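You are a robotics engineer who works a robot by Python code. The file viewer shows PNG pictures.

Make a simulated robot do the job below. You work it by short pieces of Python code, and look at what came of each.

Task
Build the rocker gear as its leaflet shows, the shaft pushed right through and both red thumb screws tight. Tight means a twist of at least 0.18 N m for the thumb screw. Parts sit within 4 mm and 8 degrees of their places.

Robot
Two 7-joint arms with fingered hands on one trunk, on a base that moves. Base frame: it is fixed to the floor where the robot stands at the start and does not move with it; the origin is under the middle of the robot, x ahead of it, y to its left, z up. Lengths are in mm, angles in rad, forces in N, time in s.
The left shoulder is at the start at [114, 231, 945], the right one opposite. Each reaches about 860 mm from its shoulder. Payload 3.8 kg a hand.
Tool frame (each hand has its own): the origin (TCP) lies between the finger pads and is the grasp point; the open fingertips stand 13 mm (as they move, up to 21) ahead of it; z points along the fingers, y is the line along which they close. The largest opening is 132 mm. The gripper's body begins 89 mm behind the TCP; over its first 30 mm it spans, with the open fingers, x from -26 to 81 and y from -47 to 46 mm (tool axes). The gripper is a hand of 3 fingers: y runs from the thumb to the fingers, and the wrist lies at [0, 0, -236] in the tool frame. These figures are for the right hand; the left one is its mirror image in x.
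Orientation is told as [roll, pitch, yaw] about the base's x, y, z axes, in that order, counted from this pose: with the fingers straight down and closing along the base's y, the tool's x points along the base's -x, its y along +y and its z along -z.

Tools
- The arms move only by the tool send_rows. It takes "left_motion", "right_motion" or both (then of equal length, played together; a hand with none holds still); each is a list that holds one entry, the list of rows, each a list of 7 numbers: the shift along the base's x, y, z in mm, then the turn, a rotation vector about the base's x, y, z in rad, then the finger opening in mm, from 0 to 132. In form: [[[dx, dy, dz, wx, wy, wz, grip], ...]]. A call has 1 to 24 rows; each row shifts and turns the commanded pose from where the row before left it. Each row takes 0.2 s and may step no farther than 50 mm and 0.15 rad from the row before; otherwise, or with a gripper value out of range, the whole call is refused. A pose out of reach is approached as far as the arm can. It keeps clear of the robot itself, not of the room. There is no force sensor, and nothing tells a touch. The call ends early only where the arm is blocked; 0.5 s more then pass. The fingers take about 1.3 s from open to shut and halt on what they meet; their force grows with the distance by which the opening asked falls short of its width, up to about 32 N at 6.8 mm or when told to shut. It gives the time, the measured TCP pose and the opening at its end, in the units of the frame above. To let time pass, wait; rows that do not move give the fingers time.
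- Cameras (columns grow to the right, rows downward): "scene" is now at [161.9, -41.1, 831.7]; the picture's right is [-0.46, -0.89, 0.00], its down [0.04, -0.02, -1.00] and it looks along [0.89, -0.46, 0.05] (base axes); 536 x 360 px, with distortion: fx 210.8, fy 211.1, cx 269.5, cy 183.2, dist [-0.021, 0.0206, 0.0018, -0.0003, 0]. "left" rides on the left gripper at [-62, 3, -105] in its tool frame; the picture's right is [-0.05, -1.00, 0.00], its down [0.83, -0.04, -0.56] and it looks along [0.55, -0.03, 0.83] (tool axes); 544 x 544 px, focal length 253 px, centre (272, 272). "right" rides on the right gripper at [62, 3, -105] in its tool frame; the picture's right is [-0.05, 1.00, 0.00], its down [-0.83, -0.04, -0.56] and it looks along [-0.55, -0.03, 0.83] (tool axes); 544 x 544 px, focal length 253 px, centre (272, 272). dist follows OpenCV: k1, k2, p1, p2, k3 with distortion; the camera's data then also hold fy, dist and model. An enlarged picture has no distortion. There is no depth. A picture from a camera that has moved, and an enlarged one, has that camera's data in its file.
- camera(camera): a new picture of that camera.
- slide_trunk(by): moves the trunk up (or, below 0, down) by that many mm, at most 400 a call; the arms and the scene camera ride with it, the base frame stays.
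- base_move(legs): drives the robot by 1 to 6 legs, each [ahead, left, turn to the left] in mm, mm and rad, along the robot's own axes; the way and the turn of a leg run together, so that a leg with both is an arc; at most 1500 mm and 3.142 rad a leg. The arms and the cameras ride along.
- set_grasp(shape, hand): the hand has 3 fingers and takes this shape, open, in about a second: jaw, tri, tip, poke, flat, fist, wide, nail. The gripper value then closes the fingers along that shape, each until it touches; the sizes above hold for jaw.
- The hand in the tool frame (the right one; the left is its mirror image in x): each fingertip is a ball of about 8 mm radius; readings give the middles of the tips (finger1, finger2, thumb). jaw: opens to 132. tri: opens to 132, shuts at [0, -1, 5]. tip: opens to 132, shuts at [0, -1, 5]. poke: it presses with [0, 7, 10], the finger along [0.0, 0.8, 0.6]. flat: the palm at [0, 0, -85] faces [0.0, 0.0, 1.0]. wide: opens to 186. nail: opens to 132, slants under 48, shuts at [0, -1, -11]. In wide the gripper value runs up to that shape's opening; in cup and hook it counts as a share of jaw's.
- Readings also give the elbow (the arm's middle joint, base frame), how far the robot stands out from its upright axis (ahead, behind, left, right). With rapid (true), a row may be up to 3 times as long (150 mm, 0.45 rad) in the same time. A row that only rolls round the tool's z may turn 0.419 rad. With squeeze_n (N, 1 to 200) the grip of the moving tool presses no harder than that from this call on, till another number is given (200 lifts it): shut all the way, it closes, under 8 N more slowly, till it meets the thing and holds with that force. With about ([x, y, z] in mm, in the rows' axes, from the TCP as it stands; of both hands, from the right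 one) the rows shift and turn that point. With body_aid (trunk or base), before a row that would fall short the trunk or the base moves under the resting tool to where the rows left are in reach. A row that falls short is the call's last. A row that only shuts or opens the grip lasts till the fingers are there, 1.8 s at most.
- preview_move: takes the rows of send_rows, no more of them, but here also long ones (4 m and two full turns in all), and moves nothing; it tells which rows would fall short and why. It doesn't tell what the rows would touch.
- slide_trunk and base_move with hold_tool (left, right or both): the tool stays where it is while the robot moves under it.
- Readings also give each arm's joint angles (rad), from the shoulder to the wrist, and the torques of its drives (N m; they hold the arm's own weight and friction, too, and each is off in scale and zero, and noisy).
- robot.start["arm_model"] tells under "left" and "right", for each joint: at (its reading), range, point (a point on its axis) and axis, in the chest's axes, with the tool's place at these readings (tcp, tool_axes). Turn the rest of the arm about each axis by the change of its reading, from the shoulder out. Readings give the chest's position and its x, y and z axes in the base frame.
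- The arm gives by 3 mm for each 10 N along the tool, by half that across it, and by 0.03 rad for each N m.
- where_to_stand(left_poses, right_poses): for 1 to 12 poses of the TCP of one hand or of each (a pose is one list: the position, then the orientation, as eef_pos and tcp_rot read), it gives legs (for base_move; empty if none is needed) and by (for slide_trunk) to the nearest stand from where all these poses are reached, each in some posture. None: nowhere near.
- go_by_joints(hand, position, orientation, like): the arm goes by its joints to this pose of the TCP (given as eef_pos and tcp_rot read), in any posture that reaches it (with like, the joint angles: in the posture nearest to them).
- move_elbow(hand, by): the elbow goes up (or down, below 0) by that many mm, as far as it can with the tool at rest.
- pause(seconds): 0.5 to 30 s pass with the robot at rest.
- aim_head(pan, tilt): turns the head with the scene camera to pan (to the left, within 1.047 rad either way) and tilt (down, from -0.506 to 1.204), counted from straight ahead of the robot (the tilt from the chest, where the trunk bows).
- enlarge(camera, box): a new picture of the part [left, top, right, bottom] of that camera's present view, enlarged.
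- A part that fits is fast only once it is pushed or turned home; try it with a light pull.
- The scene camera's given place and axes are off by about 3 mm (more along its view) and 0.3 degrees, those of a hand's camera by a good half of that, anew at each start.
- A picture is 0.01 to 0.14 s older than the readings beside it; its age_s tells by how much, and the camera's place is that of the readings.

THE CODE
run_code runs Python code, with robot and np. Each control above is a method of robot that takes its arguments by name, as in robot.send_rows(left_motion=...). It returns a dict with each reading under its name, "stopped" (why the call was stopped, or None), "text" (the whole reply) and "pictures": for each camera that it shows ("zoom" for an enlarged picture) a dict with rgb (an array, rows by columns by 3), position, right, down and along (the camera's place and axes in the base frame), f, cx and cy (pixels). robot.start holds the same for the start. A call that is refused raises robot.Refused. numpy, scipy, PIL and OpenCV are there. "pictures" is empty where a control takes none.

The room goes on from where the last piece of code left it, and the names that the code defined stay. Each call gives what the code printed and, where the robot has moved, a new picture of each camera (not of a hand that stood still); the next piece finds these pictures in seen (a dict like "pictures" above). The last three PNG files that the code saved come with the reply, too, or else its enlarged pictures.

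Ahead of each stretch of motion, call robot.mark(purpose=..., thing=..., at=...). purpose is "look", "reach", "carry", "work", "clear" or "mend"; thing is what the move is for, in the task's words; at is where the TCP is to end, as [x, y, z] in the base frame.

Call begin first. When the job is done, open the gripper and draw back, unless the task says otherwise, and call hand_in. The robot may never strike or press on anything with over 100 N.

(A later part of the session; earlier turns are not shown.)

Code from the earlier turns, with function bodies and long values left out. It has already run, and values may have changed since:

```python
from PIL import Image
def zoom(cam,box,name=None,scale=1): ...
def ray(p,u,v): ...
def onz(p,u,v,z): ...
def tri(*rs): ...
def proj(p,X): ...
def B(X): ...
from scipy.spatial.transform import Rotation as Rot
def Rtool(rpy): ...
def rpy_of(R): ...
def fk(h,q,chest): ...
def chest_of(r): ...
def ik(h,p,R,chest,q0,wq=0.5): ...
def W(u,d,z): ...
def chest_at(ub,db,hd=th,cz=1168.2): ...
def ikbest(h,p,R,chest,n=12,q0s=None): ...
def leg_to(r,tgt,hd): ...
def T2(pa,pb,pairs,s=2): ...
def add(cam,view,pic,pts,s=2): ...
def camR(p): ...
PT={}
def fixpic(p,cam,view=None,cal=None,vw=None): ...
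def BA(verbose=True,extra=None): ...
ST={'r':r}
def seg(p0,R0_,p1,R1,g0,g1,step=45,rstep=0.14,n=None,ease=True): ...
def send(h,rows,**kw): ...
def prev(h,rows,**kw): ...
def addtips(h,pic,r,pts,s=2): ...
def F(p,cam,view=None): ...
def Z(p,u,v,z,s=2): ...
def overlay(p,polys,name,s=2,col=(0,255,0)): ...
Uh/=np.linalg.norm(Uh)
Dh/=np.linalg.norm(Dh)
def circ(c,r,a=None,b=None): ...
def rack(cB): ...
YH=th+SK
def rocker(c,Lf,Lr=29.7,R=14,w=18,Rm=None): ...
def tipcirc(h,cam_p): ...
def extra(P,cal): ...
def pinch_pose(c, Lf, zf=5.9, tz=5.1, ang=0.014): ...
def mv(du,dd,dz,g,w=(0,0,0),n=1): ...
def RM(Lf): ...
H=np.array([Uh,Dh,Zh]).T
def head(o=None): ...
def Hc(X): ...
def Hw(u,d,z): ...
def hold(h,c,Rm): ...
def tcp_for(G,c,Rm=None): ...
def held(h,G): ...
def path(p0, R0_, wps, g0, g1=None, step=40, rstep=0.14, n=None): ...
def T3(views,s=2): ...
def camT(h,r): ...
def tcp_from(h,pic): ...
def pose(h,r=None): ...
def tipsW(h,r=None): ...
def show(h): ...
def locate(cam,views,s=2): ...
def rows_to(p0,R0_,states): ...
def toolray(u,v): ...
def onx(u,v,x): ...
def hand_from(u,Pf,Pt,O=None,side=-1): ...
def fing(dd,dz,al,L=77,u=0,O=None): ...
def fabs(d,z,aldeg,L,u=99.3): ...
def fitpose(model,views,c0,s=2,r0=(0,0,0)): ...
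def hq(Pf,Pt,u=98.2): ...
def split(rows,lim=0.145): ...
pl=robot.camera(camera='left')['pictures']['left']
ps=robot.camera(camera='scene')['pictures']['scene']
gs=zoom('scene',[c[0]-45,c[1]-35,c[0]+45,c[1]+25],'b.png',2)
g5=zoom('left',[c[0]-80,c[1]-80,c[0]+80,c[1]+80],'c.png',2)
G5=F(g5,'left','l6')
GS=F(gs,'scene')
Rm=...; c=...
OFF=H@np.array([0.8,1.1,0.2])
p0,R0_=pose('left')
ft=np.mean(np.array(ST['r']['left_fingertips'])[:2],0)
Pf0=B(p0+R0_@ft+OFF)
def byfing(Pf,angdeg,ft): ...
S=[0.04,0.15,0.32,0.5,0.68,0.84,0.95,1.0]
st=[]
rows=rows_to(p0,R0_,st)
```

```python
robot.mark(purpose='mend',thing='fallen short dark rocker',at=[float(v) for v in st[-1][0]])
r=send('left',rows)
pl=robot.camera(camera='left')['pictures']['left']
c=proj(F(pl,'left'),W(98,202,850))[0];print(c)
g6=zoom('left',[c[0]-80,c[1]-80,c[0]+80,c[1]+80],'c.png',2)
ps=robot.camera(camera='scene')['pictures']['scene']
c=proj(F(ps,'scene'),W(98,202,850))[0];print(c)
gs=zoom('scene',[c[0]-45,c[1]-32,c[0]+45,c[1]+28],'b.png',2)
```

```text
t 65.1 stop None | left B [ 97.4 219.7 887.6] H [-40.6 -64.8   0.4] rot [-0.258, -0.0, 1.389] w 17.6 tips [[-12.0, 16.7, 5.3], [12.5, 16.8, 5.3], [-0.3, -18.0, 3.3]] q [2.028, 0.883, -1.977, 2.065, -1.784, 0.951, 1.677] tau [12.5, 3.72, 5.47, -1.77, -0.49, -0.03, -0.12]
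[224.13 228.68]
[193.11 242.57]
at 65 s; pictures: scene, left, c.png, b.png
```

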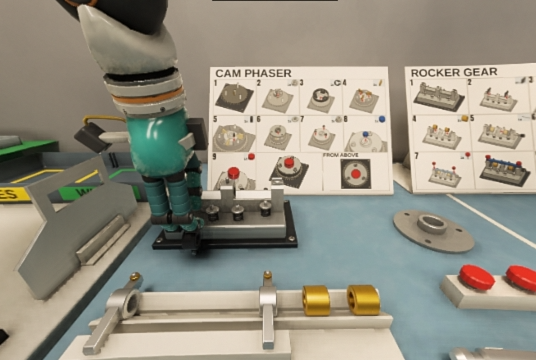

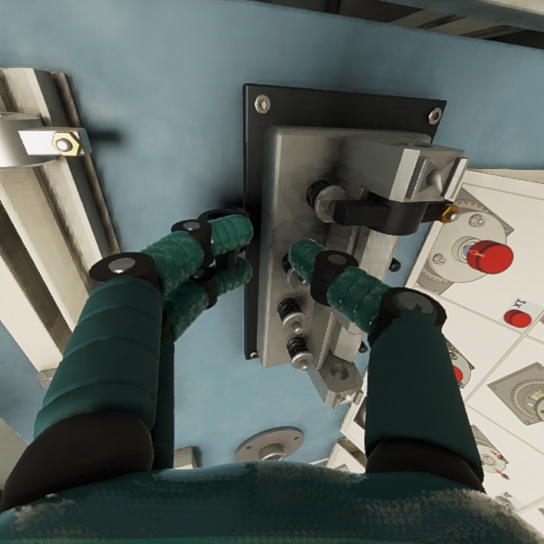

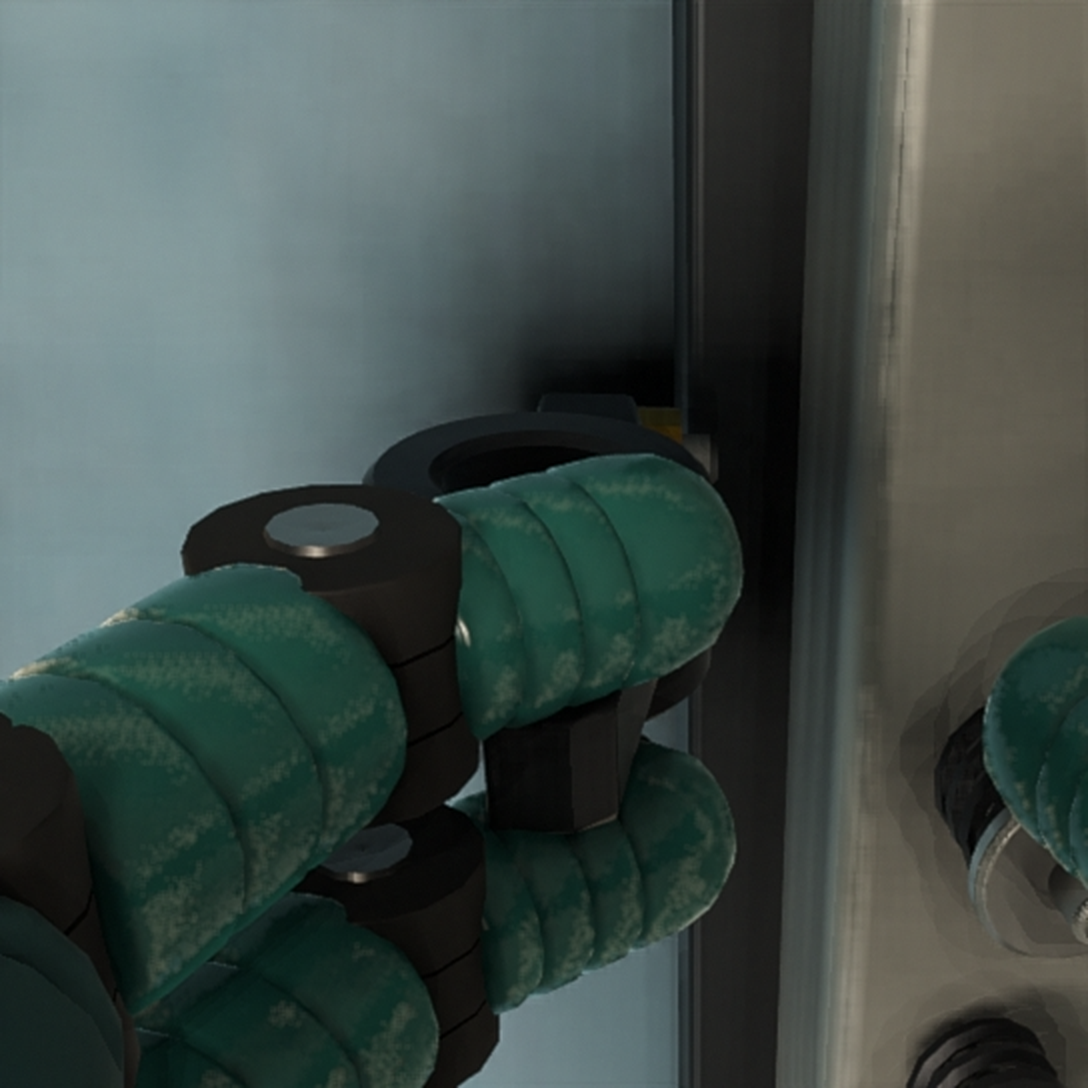

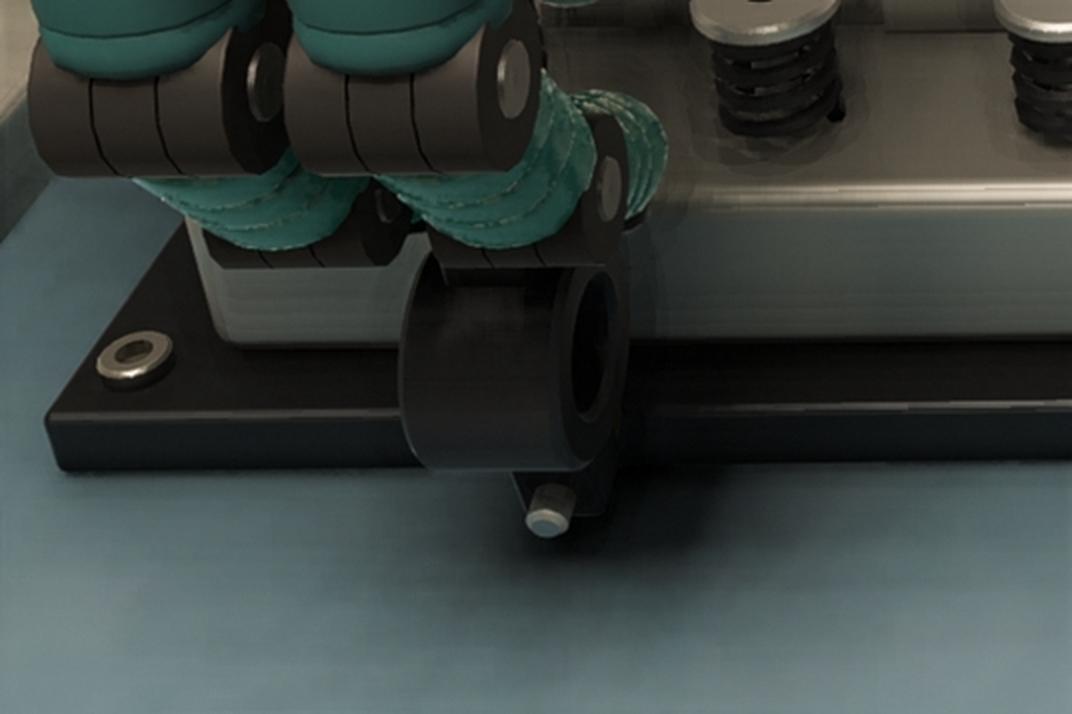

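```python
G6=F(g6,'left','l6');GS=F(gs,'scene')
c,Rm=fitpose(RM(33),[(G6,{'nut':(712,457),'tR':(620,824),'fL':(538,484)})],W(98,202,851),r0=(-1.57,0,0))
overlay(G6,rocker(c,33,Rm=Rm.T)+[P+OFF for P in tipcirc('left',G6)],'a.png')
overlay(GS,rocker(c,33,Rm=Rm.T)+[circ(c+Rm@np.array([0,25,-7.4]),2,Rm[:,0],Rm[:,1])],'b.png')
for t in tipsW('left'): print(B(t+OFF).round(1),(Rm.T@(t+OFF-c)).round(1))
for pt in [(0,29.7,7.7),(0,29.7,-2),(0,25,14.3),(0,-33,0)]: print(pt,B(c+Rm@np.array(pt)).round(1))
# knuckle
p0,R0_=pose('left')
o,d=ray(F(g6,'left'),322.5/2,528.5/2)
ot=R0_.T@(o-p0);dt=R0_.T@d
for x in(-21,-22,-23): print(ot+dt*(x-ot[0])/dt[0])
```

```text
fit [100.9  203.42 850.78] rot(u,d,z) deg [-79.1   0.4   4.3] rms 0.07
[ 86.4 205.8 878.4] [-15.6 -25.8   8.3]
[110.9 206.1 878.4] [  8.8 -27.2   7.4]
[ 97.6 239.  889.2] [ -3.  -30.8  42.4]
(0, 29.7, 7.7) [ 98.8 216.5 823.1]
(0, 29.7, -2) [ 99.2 207.  821.3]
(0, 25, 14.3) [ 98.7 222.1 829. ]
(0, -33, 0) [102.8 197.3 883.1]
[-21.    31.62 -13.42]
[-22.    30.92 -15.63]
[-23.    30.23 -17.83]
at 65 s; pictures: a.png, b.png
```

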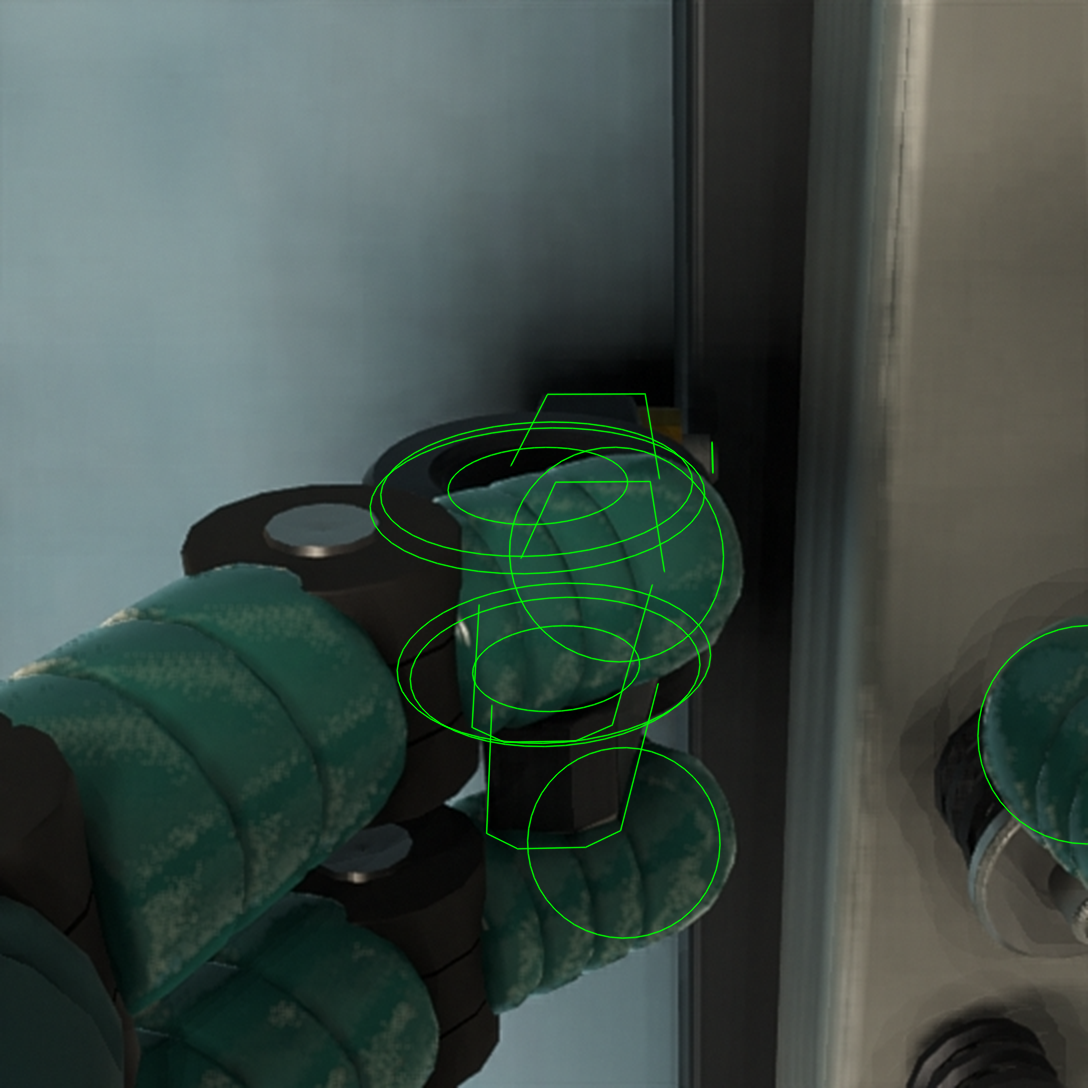

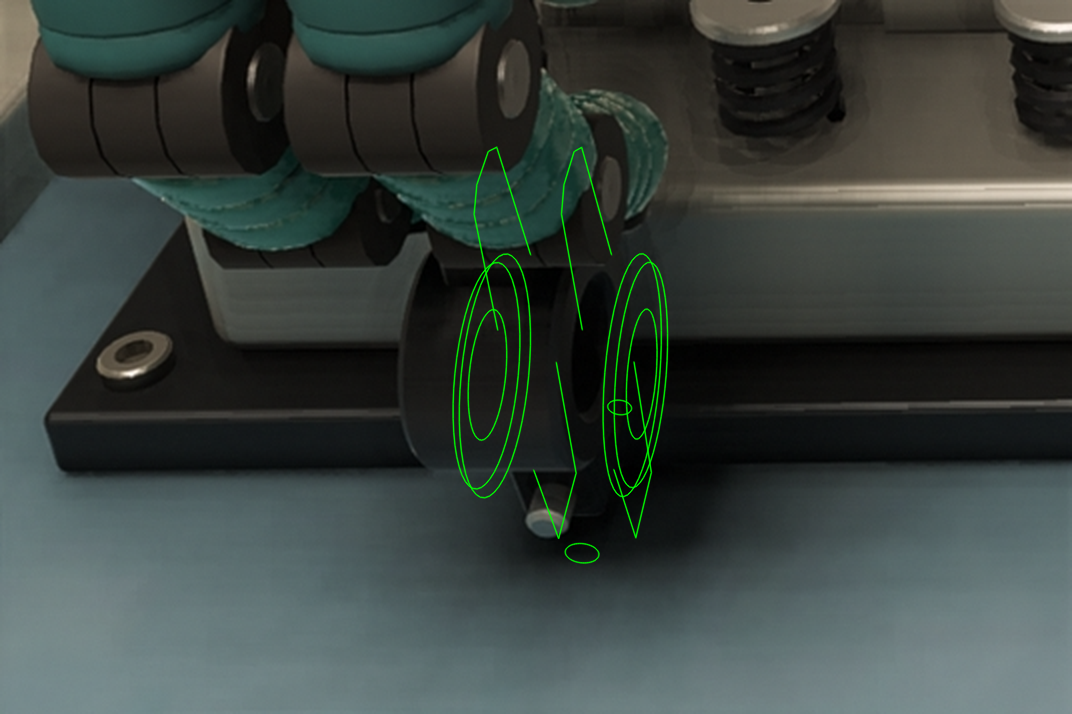

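```python
print(proj(GS,PT['plFL'])*2, B(PT['plFL']))
M=RM(33);M['sb']=(0,25,-7.4)
c,Rm=fitpose(M,[(G6,{'nut':(712,457),'tR':(620,824),'fL':(538,478)}),(GS,{'sb':(547+22,522),'fR':(592+22,345)})],W(98,202,851),r0=(-1.57,0,0))
overlay(G6,rocker(c,33,Rm=Rm.T)+[P+OFF for P in tipcirc('left',G6)],'a.png')
overlay(GS,rocker(c,33,Rm=Rm.T)+[circ(c+Rm@np.array([0,25,-7.4]),2,Rm[:,0],Rm[:,1])],'b.png')
for t in tipsW('left'): print(B(t+OFF).round(1),(Rm.T@(t+OFF-c)).round(1))
for pt in [(0,29.7,7.7),(0,29.7,-2),(0,25,14.3),(0,-33,0)]: print(pt,B(c+Rm@np.array(pt)).round(1))
```

```text
[[ 46.11 416.84]] [ 26.86 217.91 831.37]
fit [ 98.68 202.92 855.41] rot(u,d,z) deg [-78.8  -1.7   3.3] rms 0.3
[ 86.4 205.8 878.4] [-12.4 -21.7   8.1]
[110.9 206.1 878.4] [ 12.1 -22.3   6.8]
[ 97.6 239.  889.2] [  1.  -26.2  42. ]
(0, 29.7, 7.7) [ 97.4 216.2 827.8]
(0, 29.7, -2) [ 98.  206.7 825.9]
(0, 25, 14.3) [ 97.1 221.7 833.7]
(0, -33, 0) [ 99.6 196.6 887.8]
at 65 s; pictures: a.png, b.png
```

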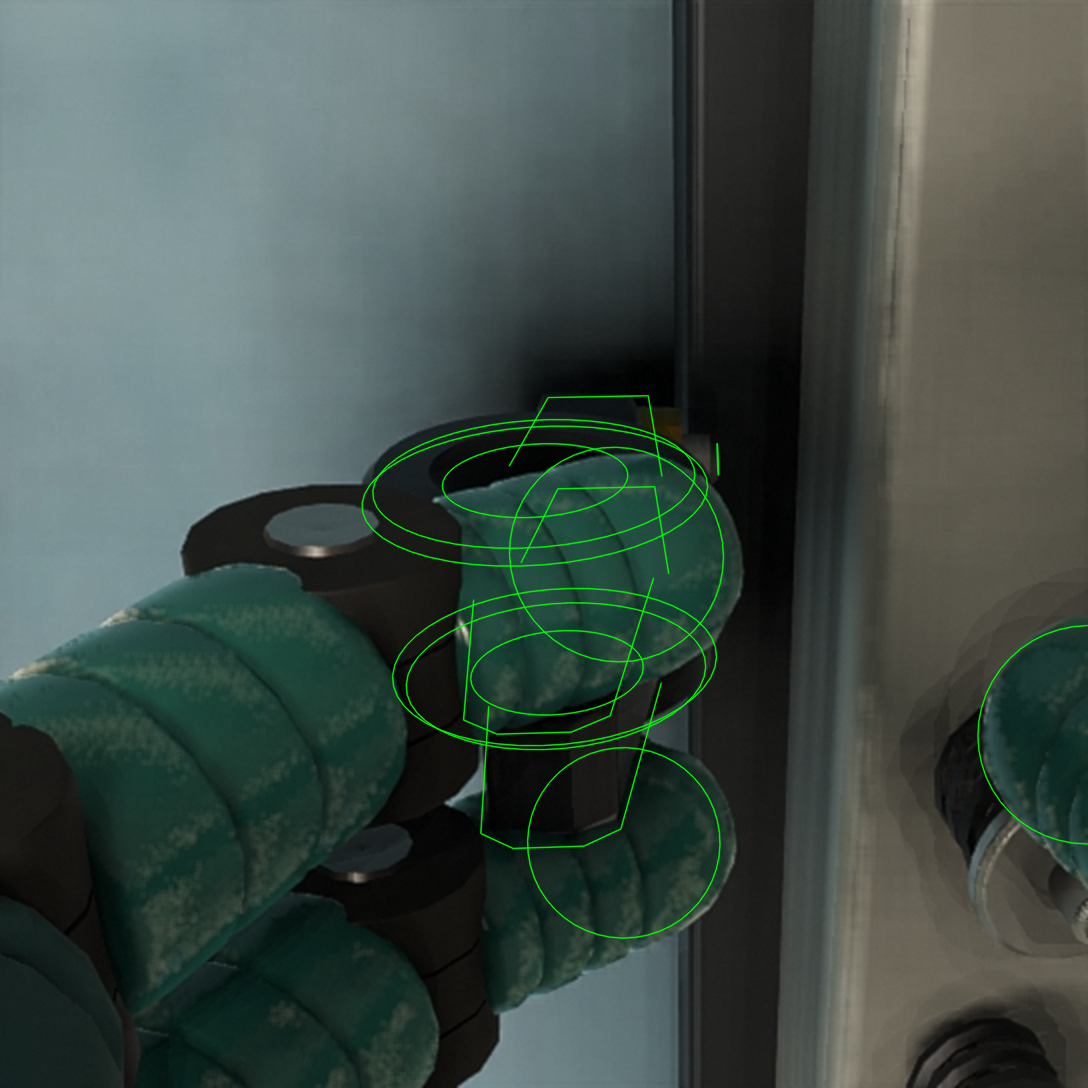

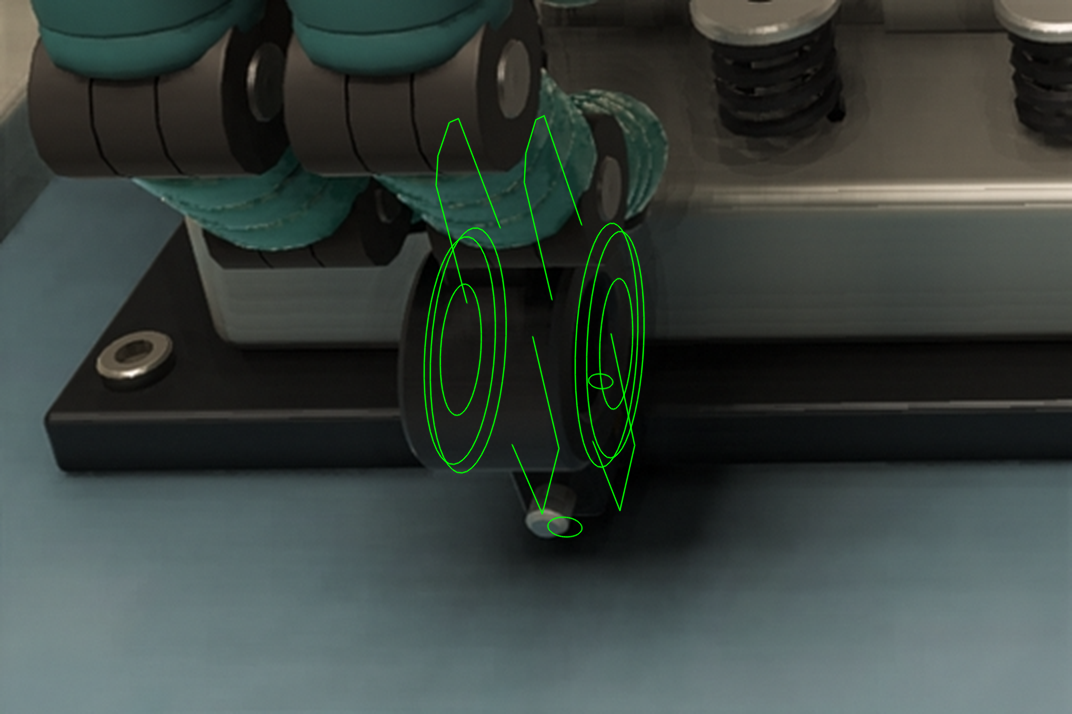

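```python
ZB=821.3
def r2(th_,pt): # rocker pitched nose-up by th_
    c_,s_=np.cos(th_),np.sin(th_);return np.array([pt[0]*c_+pt[1]*s_,-pt[0]*s_+pt[1]*c_])
def roll(corner,n=400):
    ths=np.linspace(np.radians(79),0,n);hub=np.array([corner,ZB])-r2(ths[0],(29.7,-2));out=[]
    for i,t in enumerate(ths):
        cands=[r2(t,(29.7,-2)),r2(t,(27.3,-7.4)),np.array([0,-14.])];k=int(np.argmin([c_[1] for c_ in cands]))
        hub=np.array([hub[0],ZB-cands[k][1]]);out.append((np.degrees(t),hub.copy()))
        if i<n-1: hub[0]+=cands[k][1]*(t-ths[i+1])
    return out
RO=roll(201.0)
def fpos(tdeg):
    t,hub=min(RO,key=lambda a:abs(a[0]-tdeg));a=t/79
    return hub+r2(np.radians(t),(-20.6-0.6*a,1+6.5*a)),hub
plan=[((204.8,878.0),15,25),((203.2,877.0),16,32),((201.6,875.3),17,39),((200.2,873.2),18,46)]
for t,al in[(74,19),(66,20),(56,21),(45,20),(34,18),(23,14),(13,8),(5,3),(0,1)]:
    plan.append((tuple(fpos(t)[0]),al,46));print(t,fpos(t)[1].round(1))
p0,R0_=pose('left');st=[]
for (fd,fz),al,g in plan:
    L=g+17;ft=np.array([0,L/2-0.6,5.3]);p,R=byfing((98.3,fd,fz),al,ft);st.append((p,R,g))
    T=B(p+OFF+R@np.array([0,-L/2-0.4,3.5]));K=B(p+OFF+R@np.array([0,-L/2-0.4-12.7,3.5-20.4]));Kf=B(p+OFF+R@(ft+[0,12.7,-20.4]))
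    dh=lambda X:np.hypot(max(231-X[1],0),max(X[2]-857,0))
    a=np.array([fd,fz]);b=Kf[1:];e=np.array([130.4,841.4]);s=np.clip((e-a)@(b-a)/((b-a)@(b-a)),0,1)
    print(np.round([fd,fz],1),al,'thumb',T.round(1),'head clr',round(dh(T)-8.1,1),round(dh(K)-9,1),'rack clr',round(np.linalg.norm(a+s*(b-a)-e)-7.7,1))
rows=rows_to(p0,R0_,st);print(np.round(rows,2));prev('left',rows)
```

```text
74 [194.8 850.4]
66 [190.7 849.2]
56 [186.  848.1]
45 [181.  845.8]
34 [176.6 842.7]
23 [172.8 838.8]
13 [170.1 835.3]
5 [168.2 835.3]
0 [166.9 835.3]
[204.8 878. ] 15 thumb [ 97.8 244.7 890.6] head clr 25.5 47.5 rack clr 70.0
[203.2 877. ] 16 thumb [ 97.8 249.6 892.2] head clr 27.1 49.3 rack clr 67.8
[201.6 875.3] 17 thumb [ 97.7 254.4 893.3] head clr 28.2 50.6 rack clr 65.0
[200.2 873.2] 18 thumb [ 97.6 259.4 894.3] head clr 29.2 51.6 rack clr 62.1
[195.8 872.7] 19 thumb [ 97.6 254.6 894.9] head clr 29.8 52.3 rack clr 58.2
[188.  871.1] 20 thumb [ 97.6 246.4 894.3] head clr 29.2 51.8 rack clr 51.3
[178.9 868.6] 21 thumb [ 97.6 236.9 892.8] head clr 27.7 50.4 rack clr 43.3
[169.5 863.9] 20 thumb [ 97.6 227.9 887.1] head clr 22.2 44.6 rack clr 34.2
[161.5 857.5] 18 thumb [ 97.6 220.6 878.7] head clr 15.9 36.2 rack clr 24.7
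[154.8 849.5] 14 thumb [ 97.6 215.3 866.5] head clr 10.2 24.4 rack clr 15.1
[150.4 842. ] 8 thumb [ 97.6 212.4 852.5] head clr 10.5 10.6 rack clr 8.1
[147.7 838.5] 3 thumb [ 97.6 210.3 843.6] head clr 12.6 2.8 rack clr 4.8
[146.3 836.3] 1 thumb [ 97.6 209.1 839.2] head clr 13.8 1.0 rack clr 2.9
[[  2.29  -0.37   0.6   -0.    -0.    -0.    25.  ]
 [  1.56  -0.27   0.28  -0.    -0.02  -0.    32.  ]
 [  1.52  -0.27  -0.3   -0.    -0.02  -0.    39.  ]
 [  1.67  -0.3   -0.59  -0.    -0.02   0.    46.  ]
 [ -4.6    0.92  -0.01  -0.    -0.02  -0.    46.  ]
 [ -7.9    1.58  -1.09  -0.    -0.02  -0.    46.  ]
 [ -9.19   1.84  -2.01  -0.    -0.02  -0.    46.  ]
 [ -8.94   1.8   -5.18   0.     0.02   0.    46.  ]
 [ -7.36   1.48  -7.35   0.01   0.03  -0.    46.  ]
 [ -5.57   1.13  -9.99   0.01   0.07  -0.    46.  ]
 [ -3.15   0.65 -10.6    0.02   0.1    0.    46.  ]
 [ -1.97   0.4   -6.16   0.02   0.09  -0.    46.  ]
 [ -1.12   0.23  -3.25   0.01   0.03   0.    46.  ]]
every row is in reach
left fingertips at the last pose, as now bent (base frame): [[1082.0, -427.0, 836.0], [1078.0, -450.0, 836.0], [1114.0, -445.0, 838.0]]
at 65 s; pictures: scene
```

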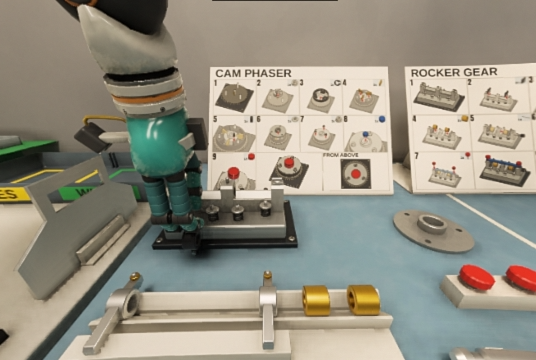

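```python
robot.mark(purpose='mend',thing='fallen short dark rocker',at=[float(v) for v in st[-1][0]])
r=send('left',rows)
pl=robot.camera(camera='left')['pictures']['left']
c=proj(F(pl,'left'),W(98,172,838))[0];print(c)
g7=zoom('left',[c[0]-100,c[1]-100,c[0]+100,c[1]+100],'c.png',2)
ps=robot.camera(camera='scene')['pictures']['scene']
c=proj(F(ps,'scene'),W(98,170,845))[0];print(c)
gs=zoom('scene',[c[0]-45,c[1]-32,c[0]+45,c[1]+28],'b.png',2)
```

```text
t 68.2 stop None | left B [ 98.  174.2 840.7] H [ -40.5 -110.3  -46.5] rot [-0.017, 0.003, 1.382] w 45.1 tips [[-12.4, 29.2, 4.9], [12.2, 29.6, 4.3], [0.1, -32.3, 4.3]] q [1.925, 0.838, -1.979, 1.988, -1.564, 0.92, 1.492] tau [12.52, 3.35, 5.66, -1.49, -0.01, -0.19, -0.14]
[264.05 254.65]
[185.73 263.15]
at 68 s; pictures: scene, left, c.png, b.png
```

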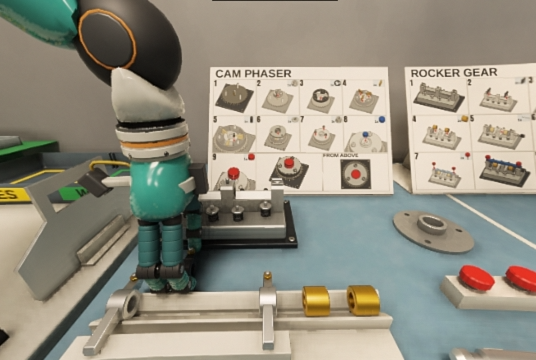

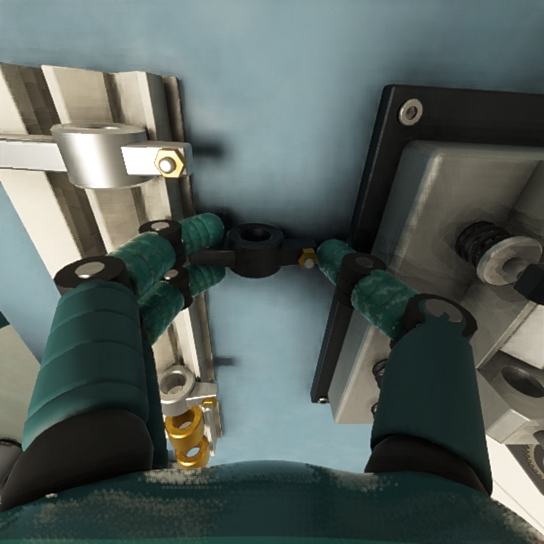

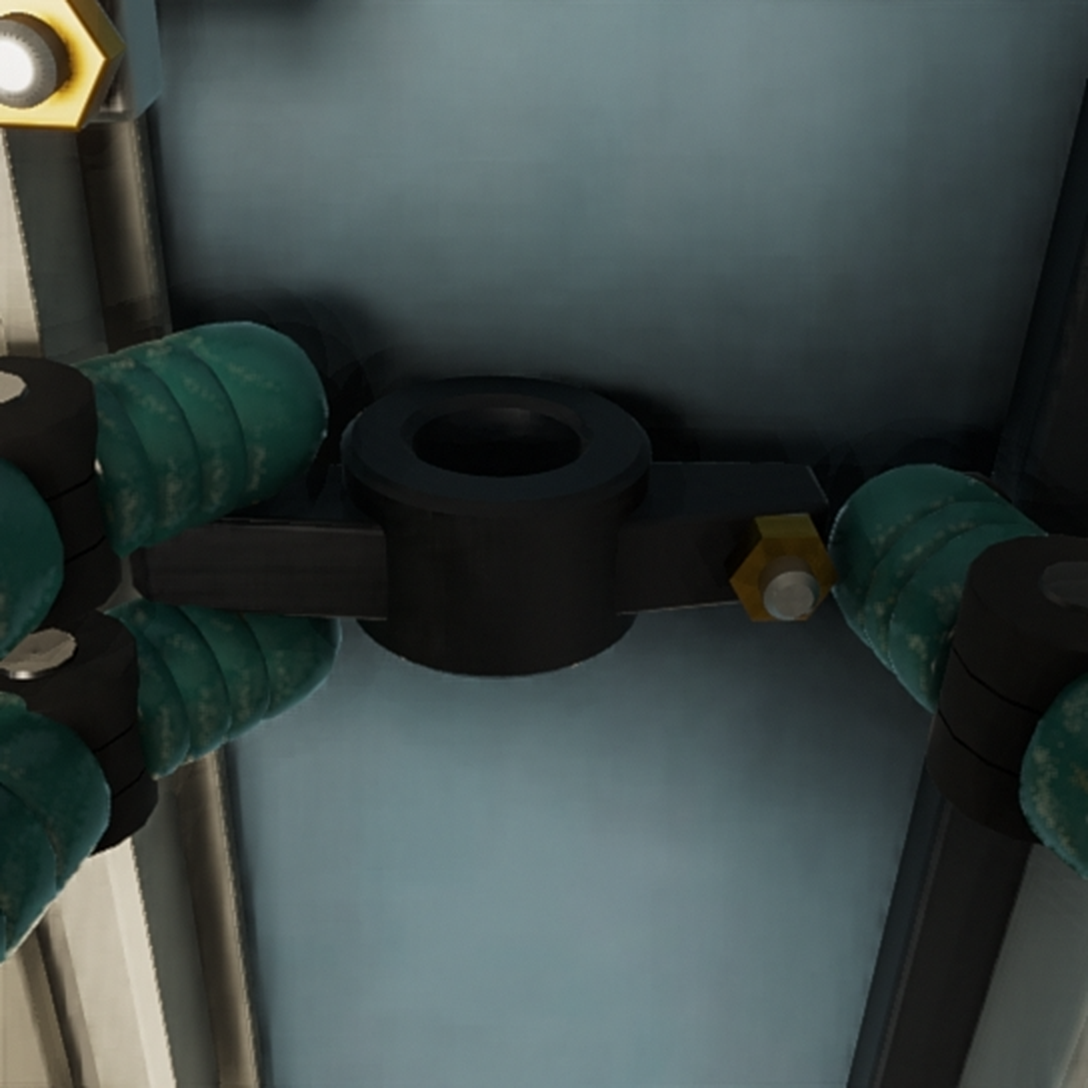

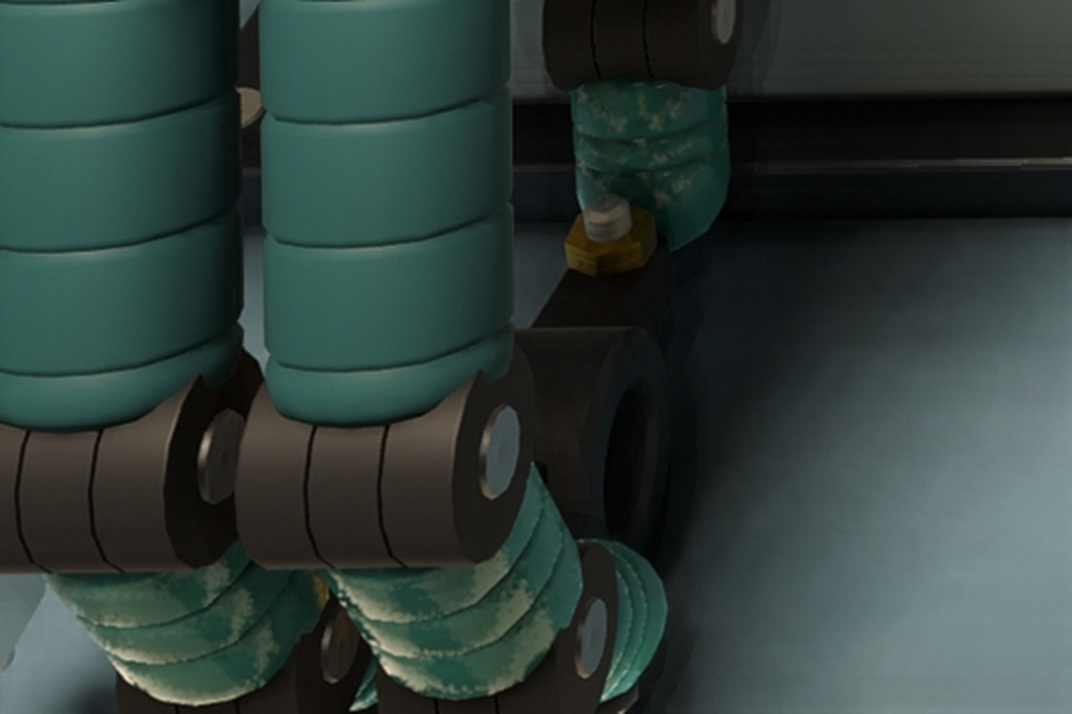

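```python
G7=F(g7,'left','l6');GS=F(gs,'scene')
c,Rm=fitpose(M,[(G7,{'nut':(791,597),'rL':(386,535),'rR':(386,619),'bL':(618,528),'bR':(616,613),'fL':(496,441)}),(GS,{'nut':(606+22,205),'fR':(632+22,462)})],W(98,168,836))
overlay(G7,rocker(c,33,Rm=Rm.T)+[P+OFF for P in tipcirc('left',G7)],'a.png')
for t in tipsW('left'): print(B(t+OFF).round(1),(Rm.T@(t+OFF-c)).round(1))
for pt in [(0,29.7,7.7),(0,29.7,-2),(0,25,14.3),(0,-33,0)]: print(pt,B(c+Rm@np.array(pt)).round(1))
```

```text
fit [ 99.37 168.98 833.33] rot(u,d,z) deg [-4.8 -3.8  0.3] rms 0.39
[ 86.7 146.1 835.4] [-13.  -22.8   1.1]
[111.3 145.9 836.1] [ 11.6 -23.4   0.1]
[ 98.6 207.7 837.1] [ 0.2 38.3  7. ]
(0, 29.7, 7.7) [ 98.4 199.2 838.5]
(0, 29.7, -2) [ 99.1 198.4 828.9]
(0, 25, 14.3) [ 98.1 195.1 845.5]
(0, -33, 0) [ 99.8 136.1 836.1]
at 68 s; pictures: a.png
```

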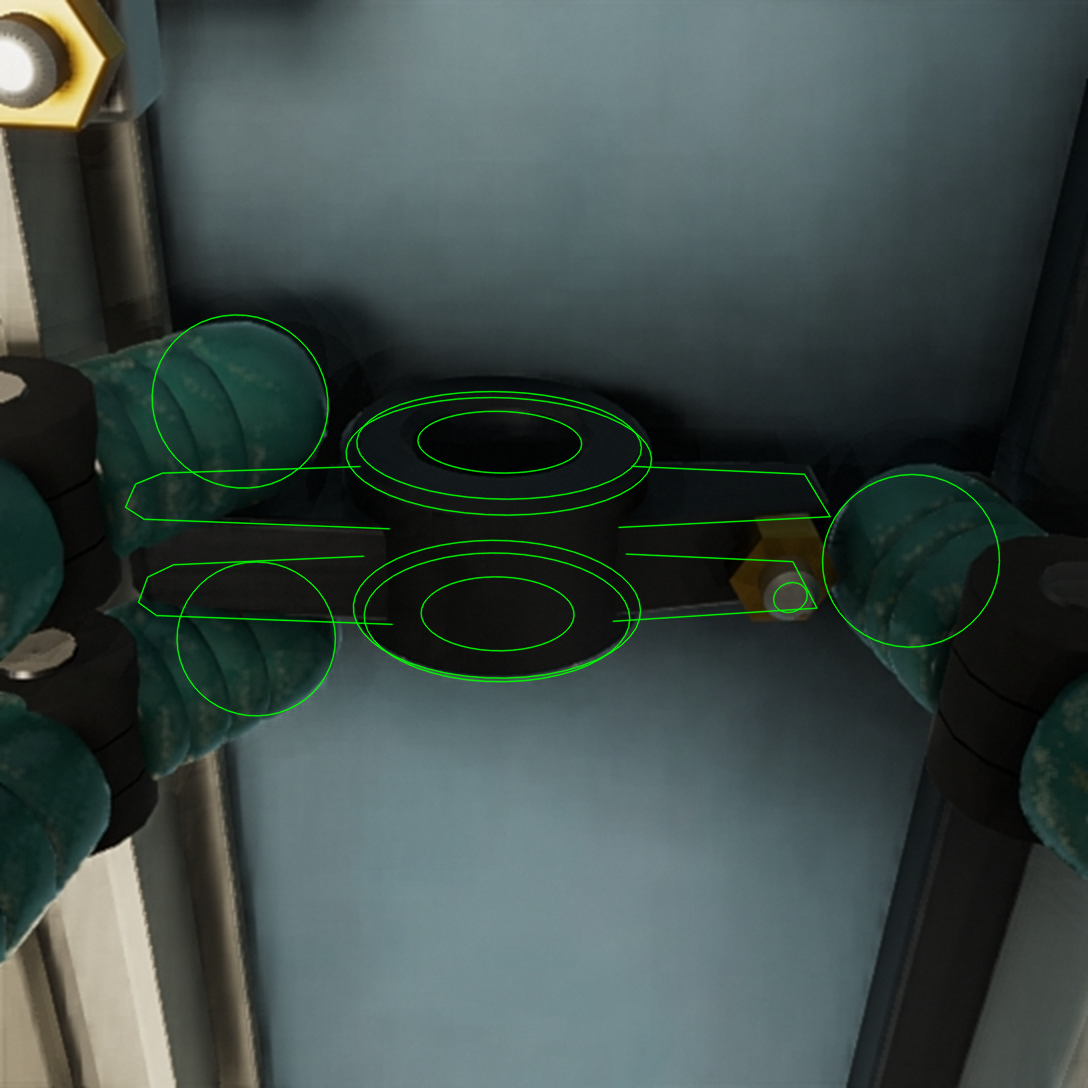

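```python
p0,R0_=pose('left');ft=np.mean(np.array(ST['r']['left_fingertips'])[:2],0)
Pf=p0+R0_@ft
R1=Rot.from_rotvec(np.radians(-3.3)*Uh).as_matrix()@R0_;p1=Pf-R1@ft+Dh*0.5
robot.mark(purpose='mend',thing='fallen short dark rocker',at=[float(v) for v in p1])
r=send('left',rows_to(p0,R0_,[(p1,R1,46),(p1,R1,46),(p1,R1,33),(p1,R1,33)]),squeeze_n=10)
pl=robot.camera(camera='left')['pictures']['left']
c_=proj(F(pl,'left'),W(98,172,838))[0]
g8=zoom('left',[c_[0]-100,c_[1]-100,c_[0]+100,c_[1]+100],'c.png',2)
```

```text
t 69.8 stop None | left B [ 96.6 177.  838.4] H [ -41.9 -107.5  -48.8] rot [0.036, 0.004, 1.383] w 38.3 tips [[-12.2, 28.6, 4.9], [12.7, 27.9, 4.2], [-0.5, -27.0, 4.0]] q [1.902, 0.834, -1.963, 1.937, -1.484, 0.937, 1.407] tau [13.66, 2.97, 5.53, -0.91, -0.08, 0.08, -0.06]
at 70 s; pictures: scene, left, c.png
```

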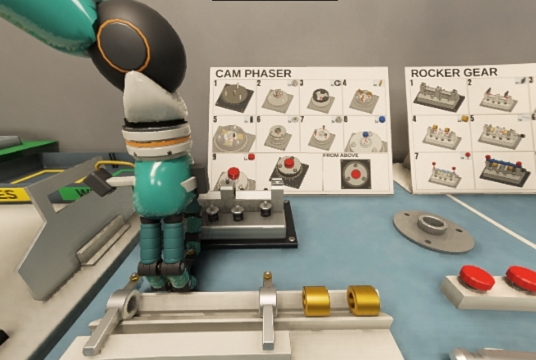

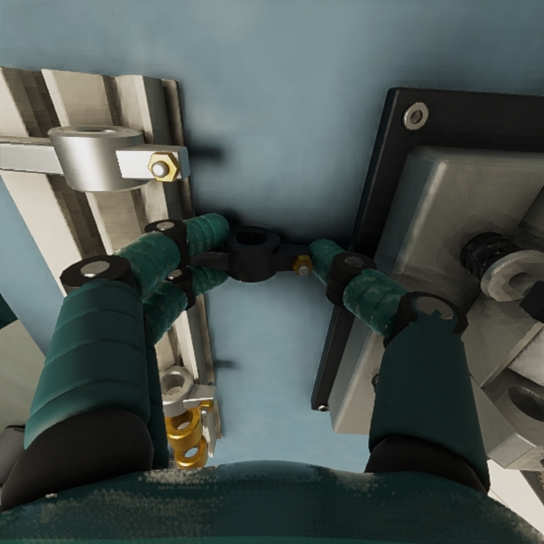

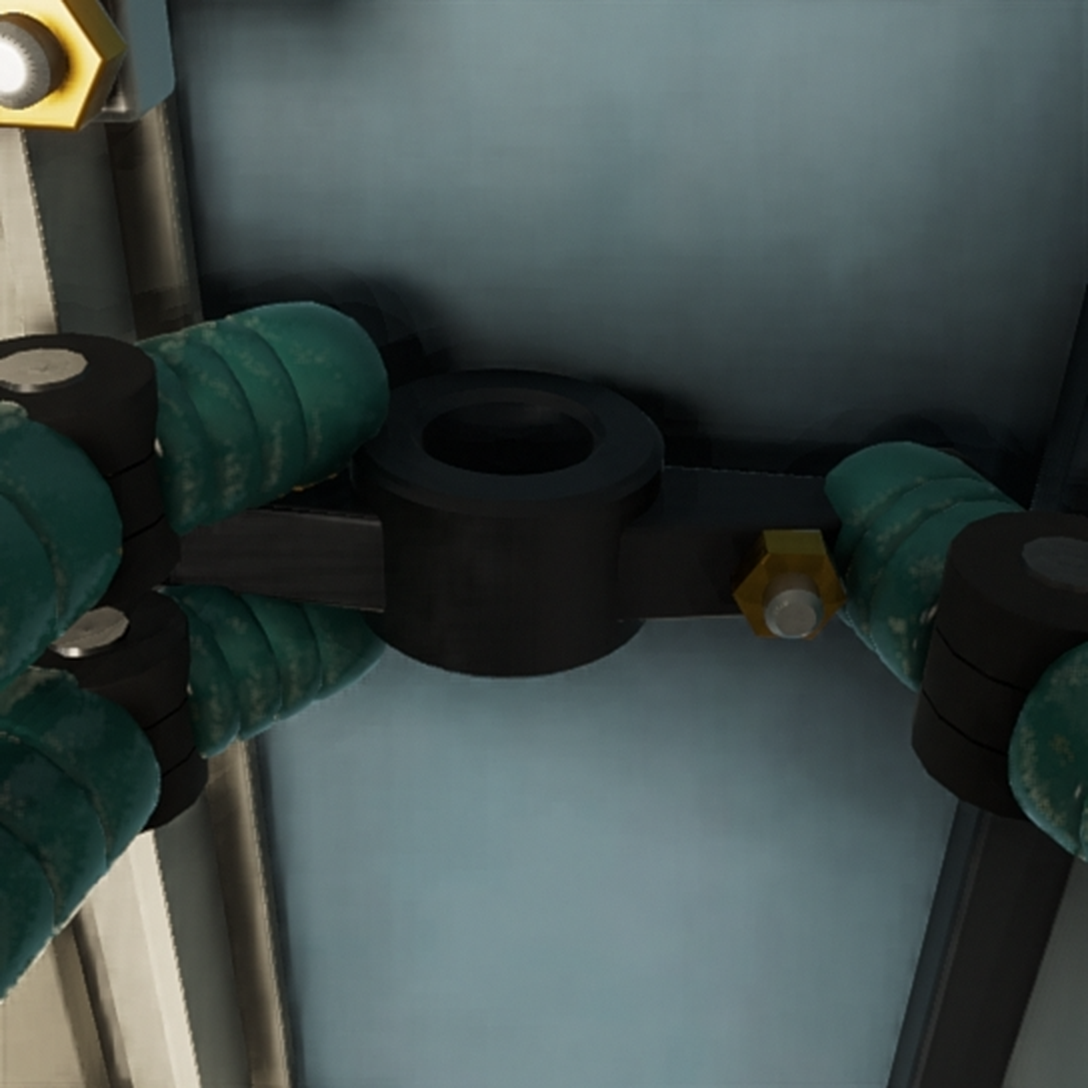

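```python
G8=F(g8,'left','l6')
c,Rm=fitpose(M,[(G8,{'nut':(794,615),'rL':(383,523),'rR':(385,611),'bL':(619,535),'bR':(619,620),'fL':(507,436)})],W(98,168,836))
overlay(G8,rocker(c,33,Rm=Rm.T)+[P+OFF for P in tipcirc('left',G8)],'a.png')
for t in tipsW('left'): print(B(t+OFF).round(1),(Rm.T@(t+OFF-c)).round(1))
```

```text
fit [ 97.81 169.54 835.1 ] rot(u,d,z) deg [-2.8 -3.6 -0.5] rms 0.17
[ 85.5 149.3 834.7] [-12.4 -20.2  -0.6]
[110.4 150.2 835.5] [ 12.5 -19.3  -1.4]
[ 96.6 205.  833.6] [-1.2 35.5  0.4]
at 70 s; pictures: a.png
```

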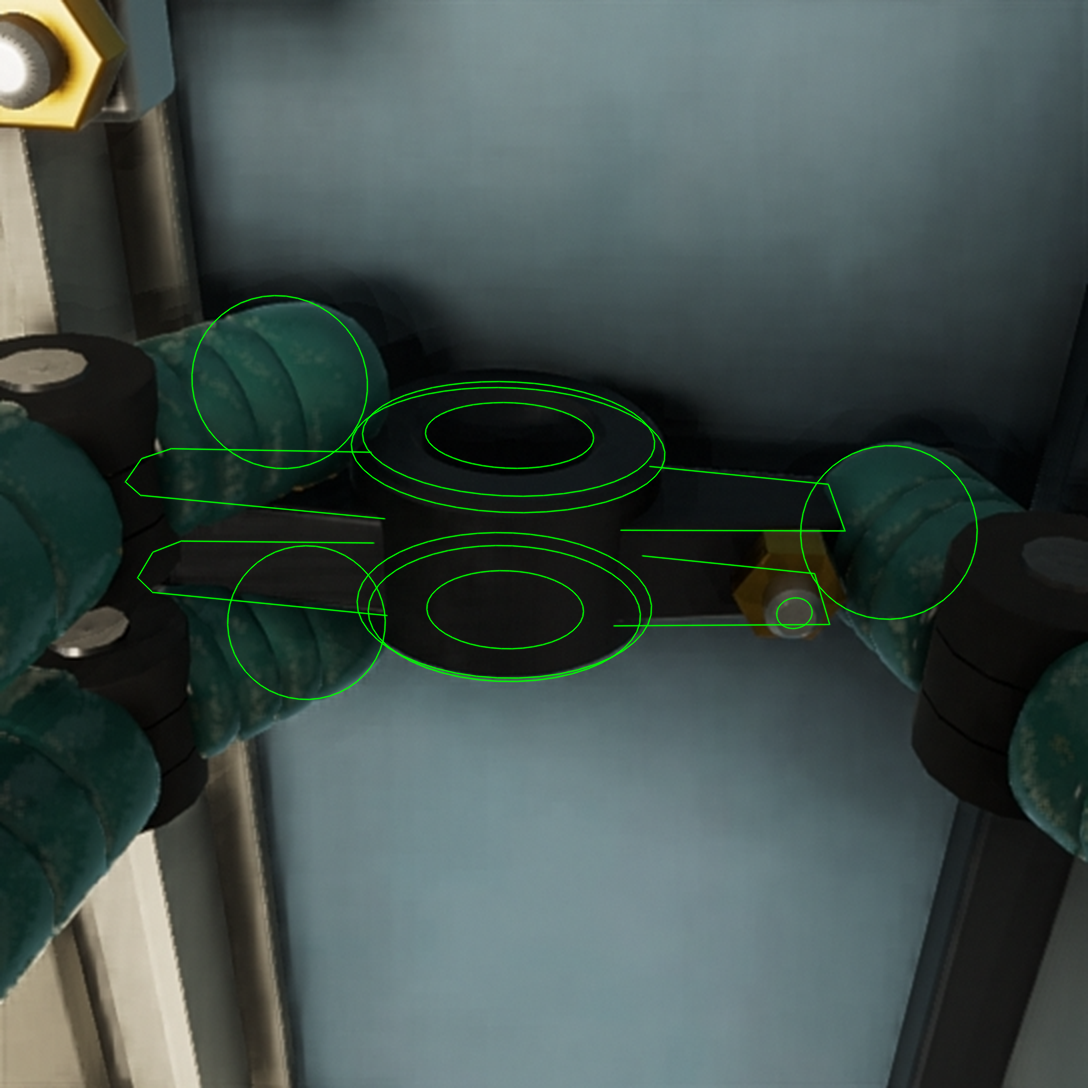

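```python
Rm=H@Rot.from_rotvec(np.radians([-2.5,-1,-0.5])).as_matrix()
G=hold('left',c-OFF,Rm)
p0,R0_=pose('left')
pe,Re=tcp_for(G,Hw(58,-9,27)-OFF)
wps=[(p0+[0,0,30],R0_),(tcp_for(G,W(112,176,897))[0],Re),(tcp_for(G,W(160,212,918))[0],Re),(pe,Re)]
rows=path(p0,R0_,wps,33,step=28)
print(np.round(rows,1),rpy_of(Re));prev('left',rows)
robot.mark(purpose='carry',thing='short dark rocker to the right outer place',at=[float(v) for v in pe])
r=send('left',rows)
pl=robot.camera(camera='left')['pictures']['left']
c_=proj(F(pl,'left'),Hw(62,-5,15))[0]
g9=zoom('left',[c_[0]-100,c_[1]-100,c_[0]+100,c_[1]+100],'c.png',2)
Image.fromarray(pl['rgb']).resize((1088,1088),Image.LANCZOS).save('a.png');pl9=pl
ps=robot.camera(camera='scene')['pictures']['scene']
c_=proj(F(ps,'scene'),Hw(62,-5,15))[0]
gs=zoom('scene',[c_[0]-45,c_[1]-32,c_[0]+45,c_[1]+28],'b.png',2)
```

```text
[[  0.    0.   13.4   0.    0.    0.   33. ]
 [  1.2  -4.5  25.7   0.   -0.    0.   33. ]
 [  3.3 -12.1  23.6   0.   -0.    0.   33. ]
 [ 10.9 -22.8   8.9   0.    0.    0.   33. ]
 [ 10.9 -22.8   8.9   0.    0.    0.   33. ]
 [ 17.2 -19.1   2.1   0.    0.    0.   33. ]
 [ 20.6 -17.2  -1.5   0.    0.    0.   33. ]
 [ 14.4 -12.   -1.    0.    0.    0.   33. ]
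 [  7.2  -6.   -0.5   0.    0.    0.   33. ]] [-0.01 -0.01  1.39]
every row is in reach
left fingertips at the last pose, as now bent (base frame): [[1158.0, -541.0, 914.0], [1153.0, -565.0, 914.0], [1210.0, -563.0, 915.0]]
t 72.0 stop None | left B [193.6 283.3 917.2] H [56.4 -2.4 30. ] rot [-0.006, -0.019, 1.391] w 38.2 tips [[-12.2, 28.6, 4.9], [12.7, 27.9, 4.2], [-0.5, -27.0, 4.0]] q [1.984, 0.552, -1.792, 1.384, -1.218, 1.196, 1.152] tau [16.72, 5.24, 6.01, -2.17, -0.22, 0.02, -0.1]
at 72 s; pictures: scene, left, c.png, a.png, b.png
```

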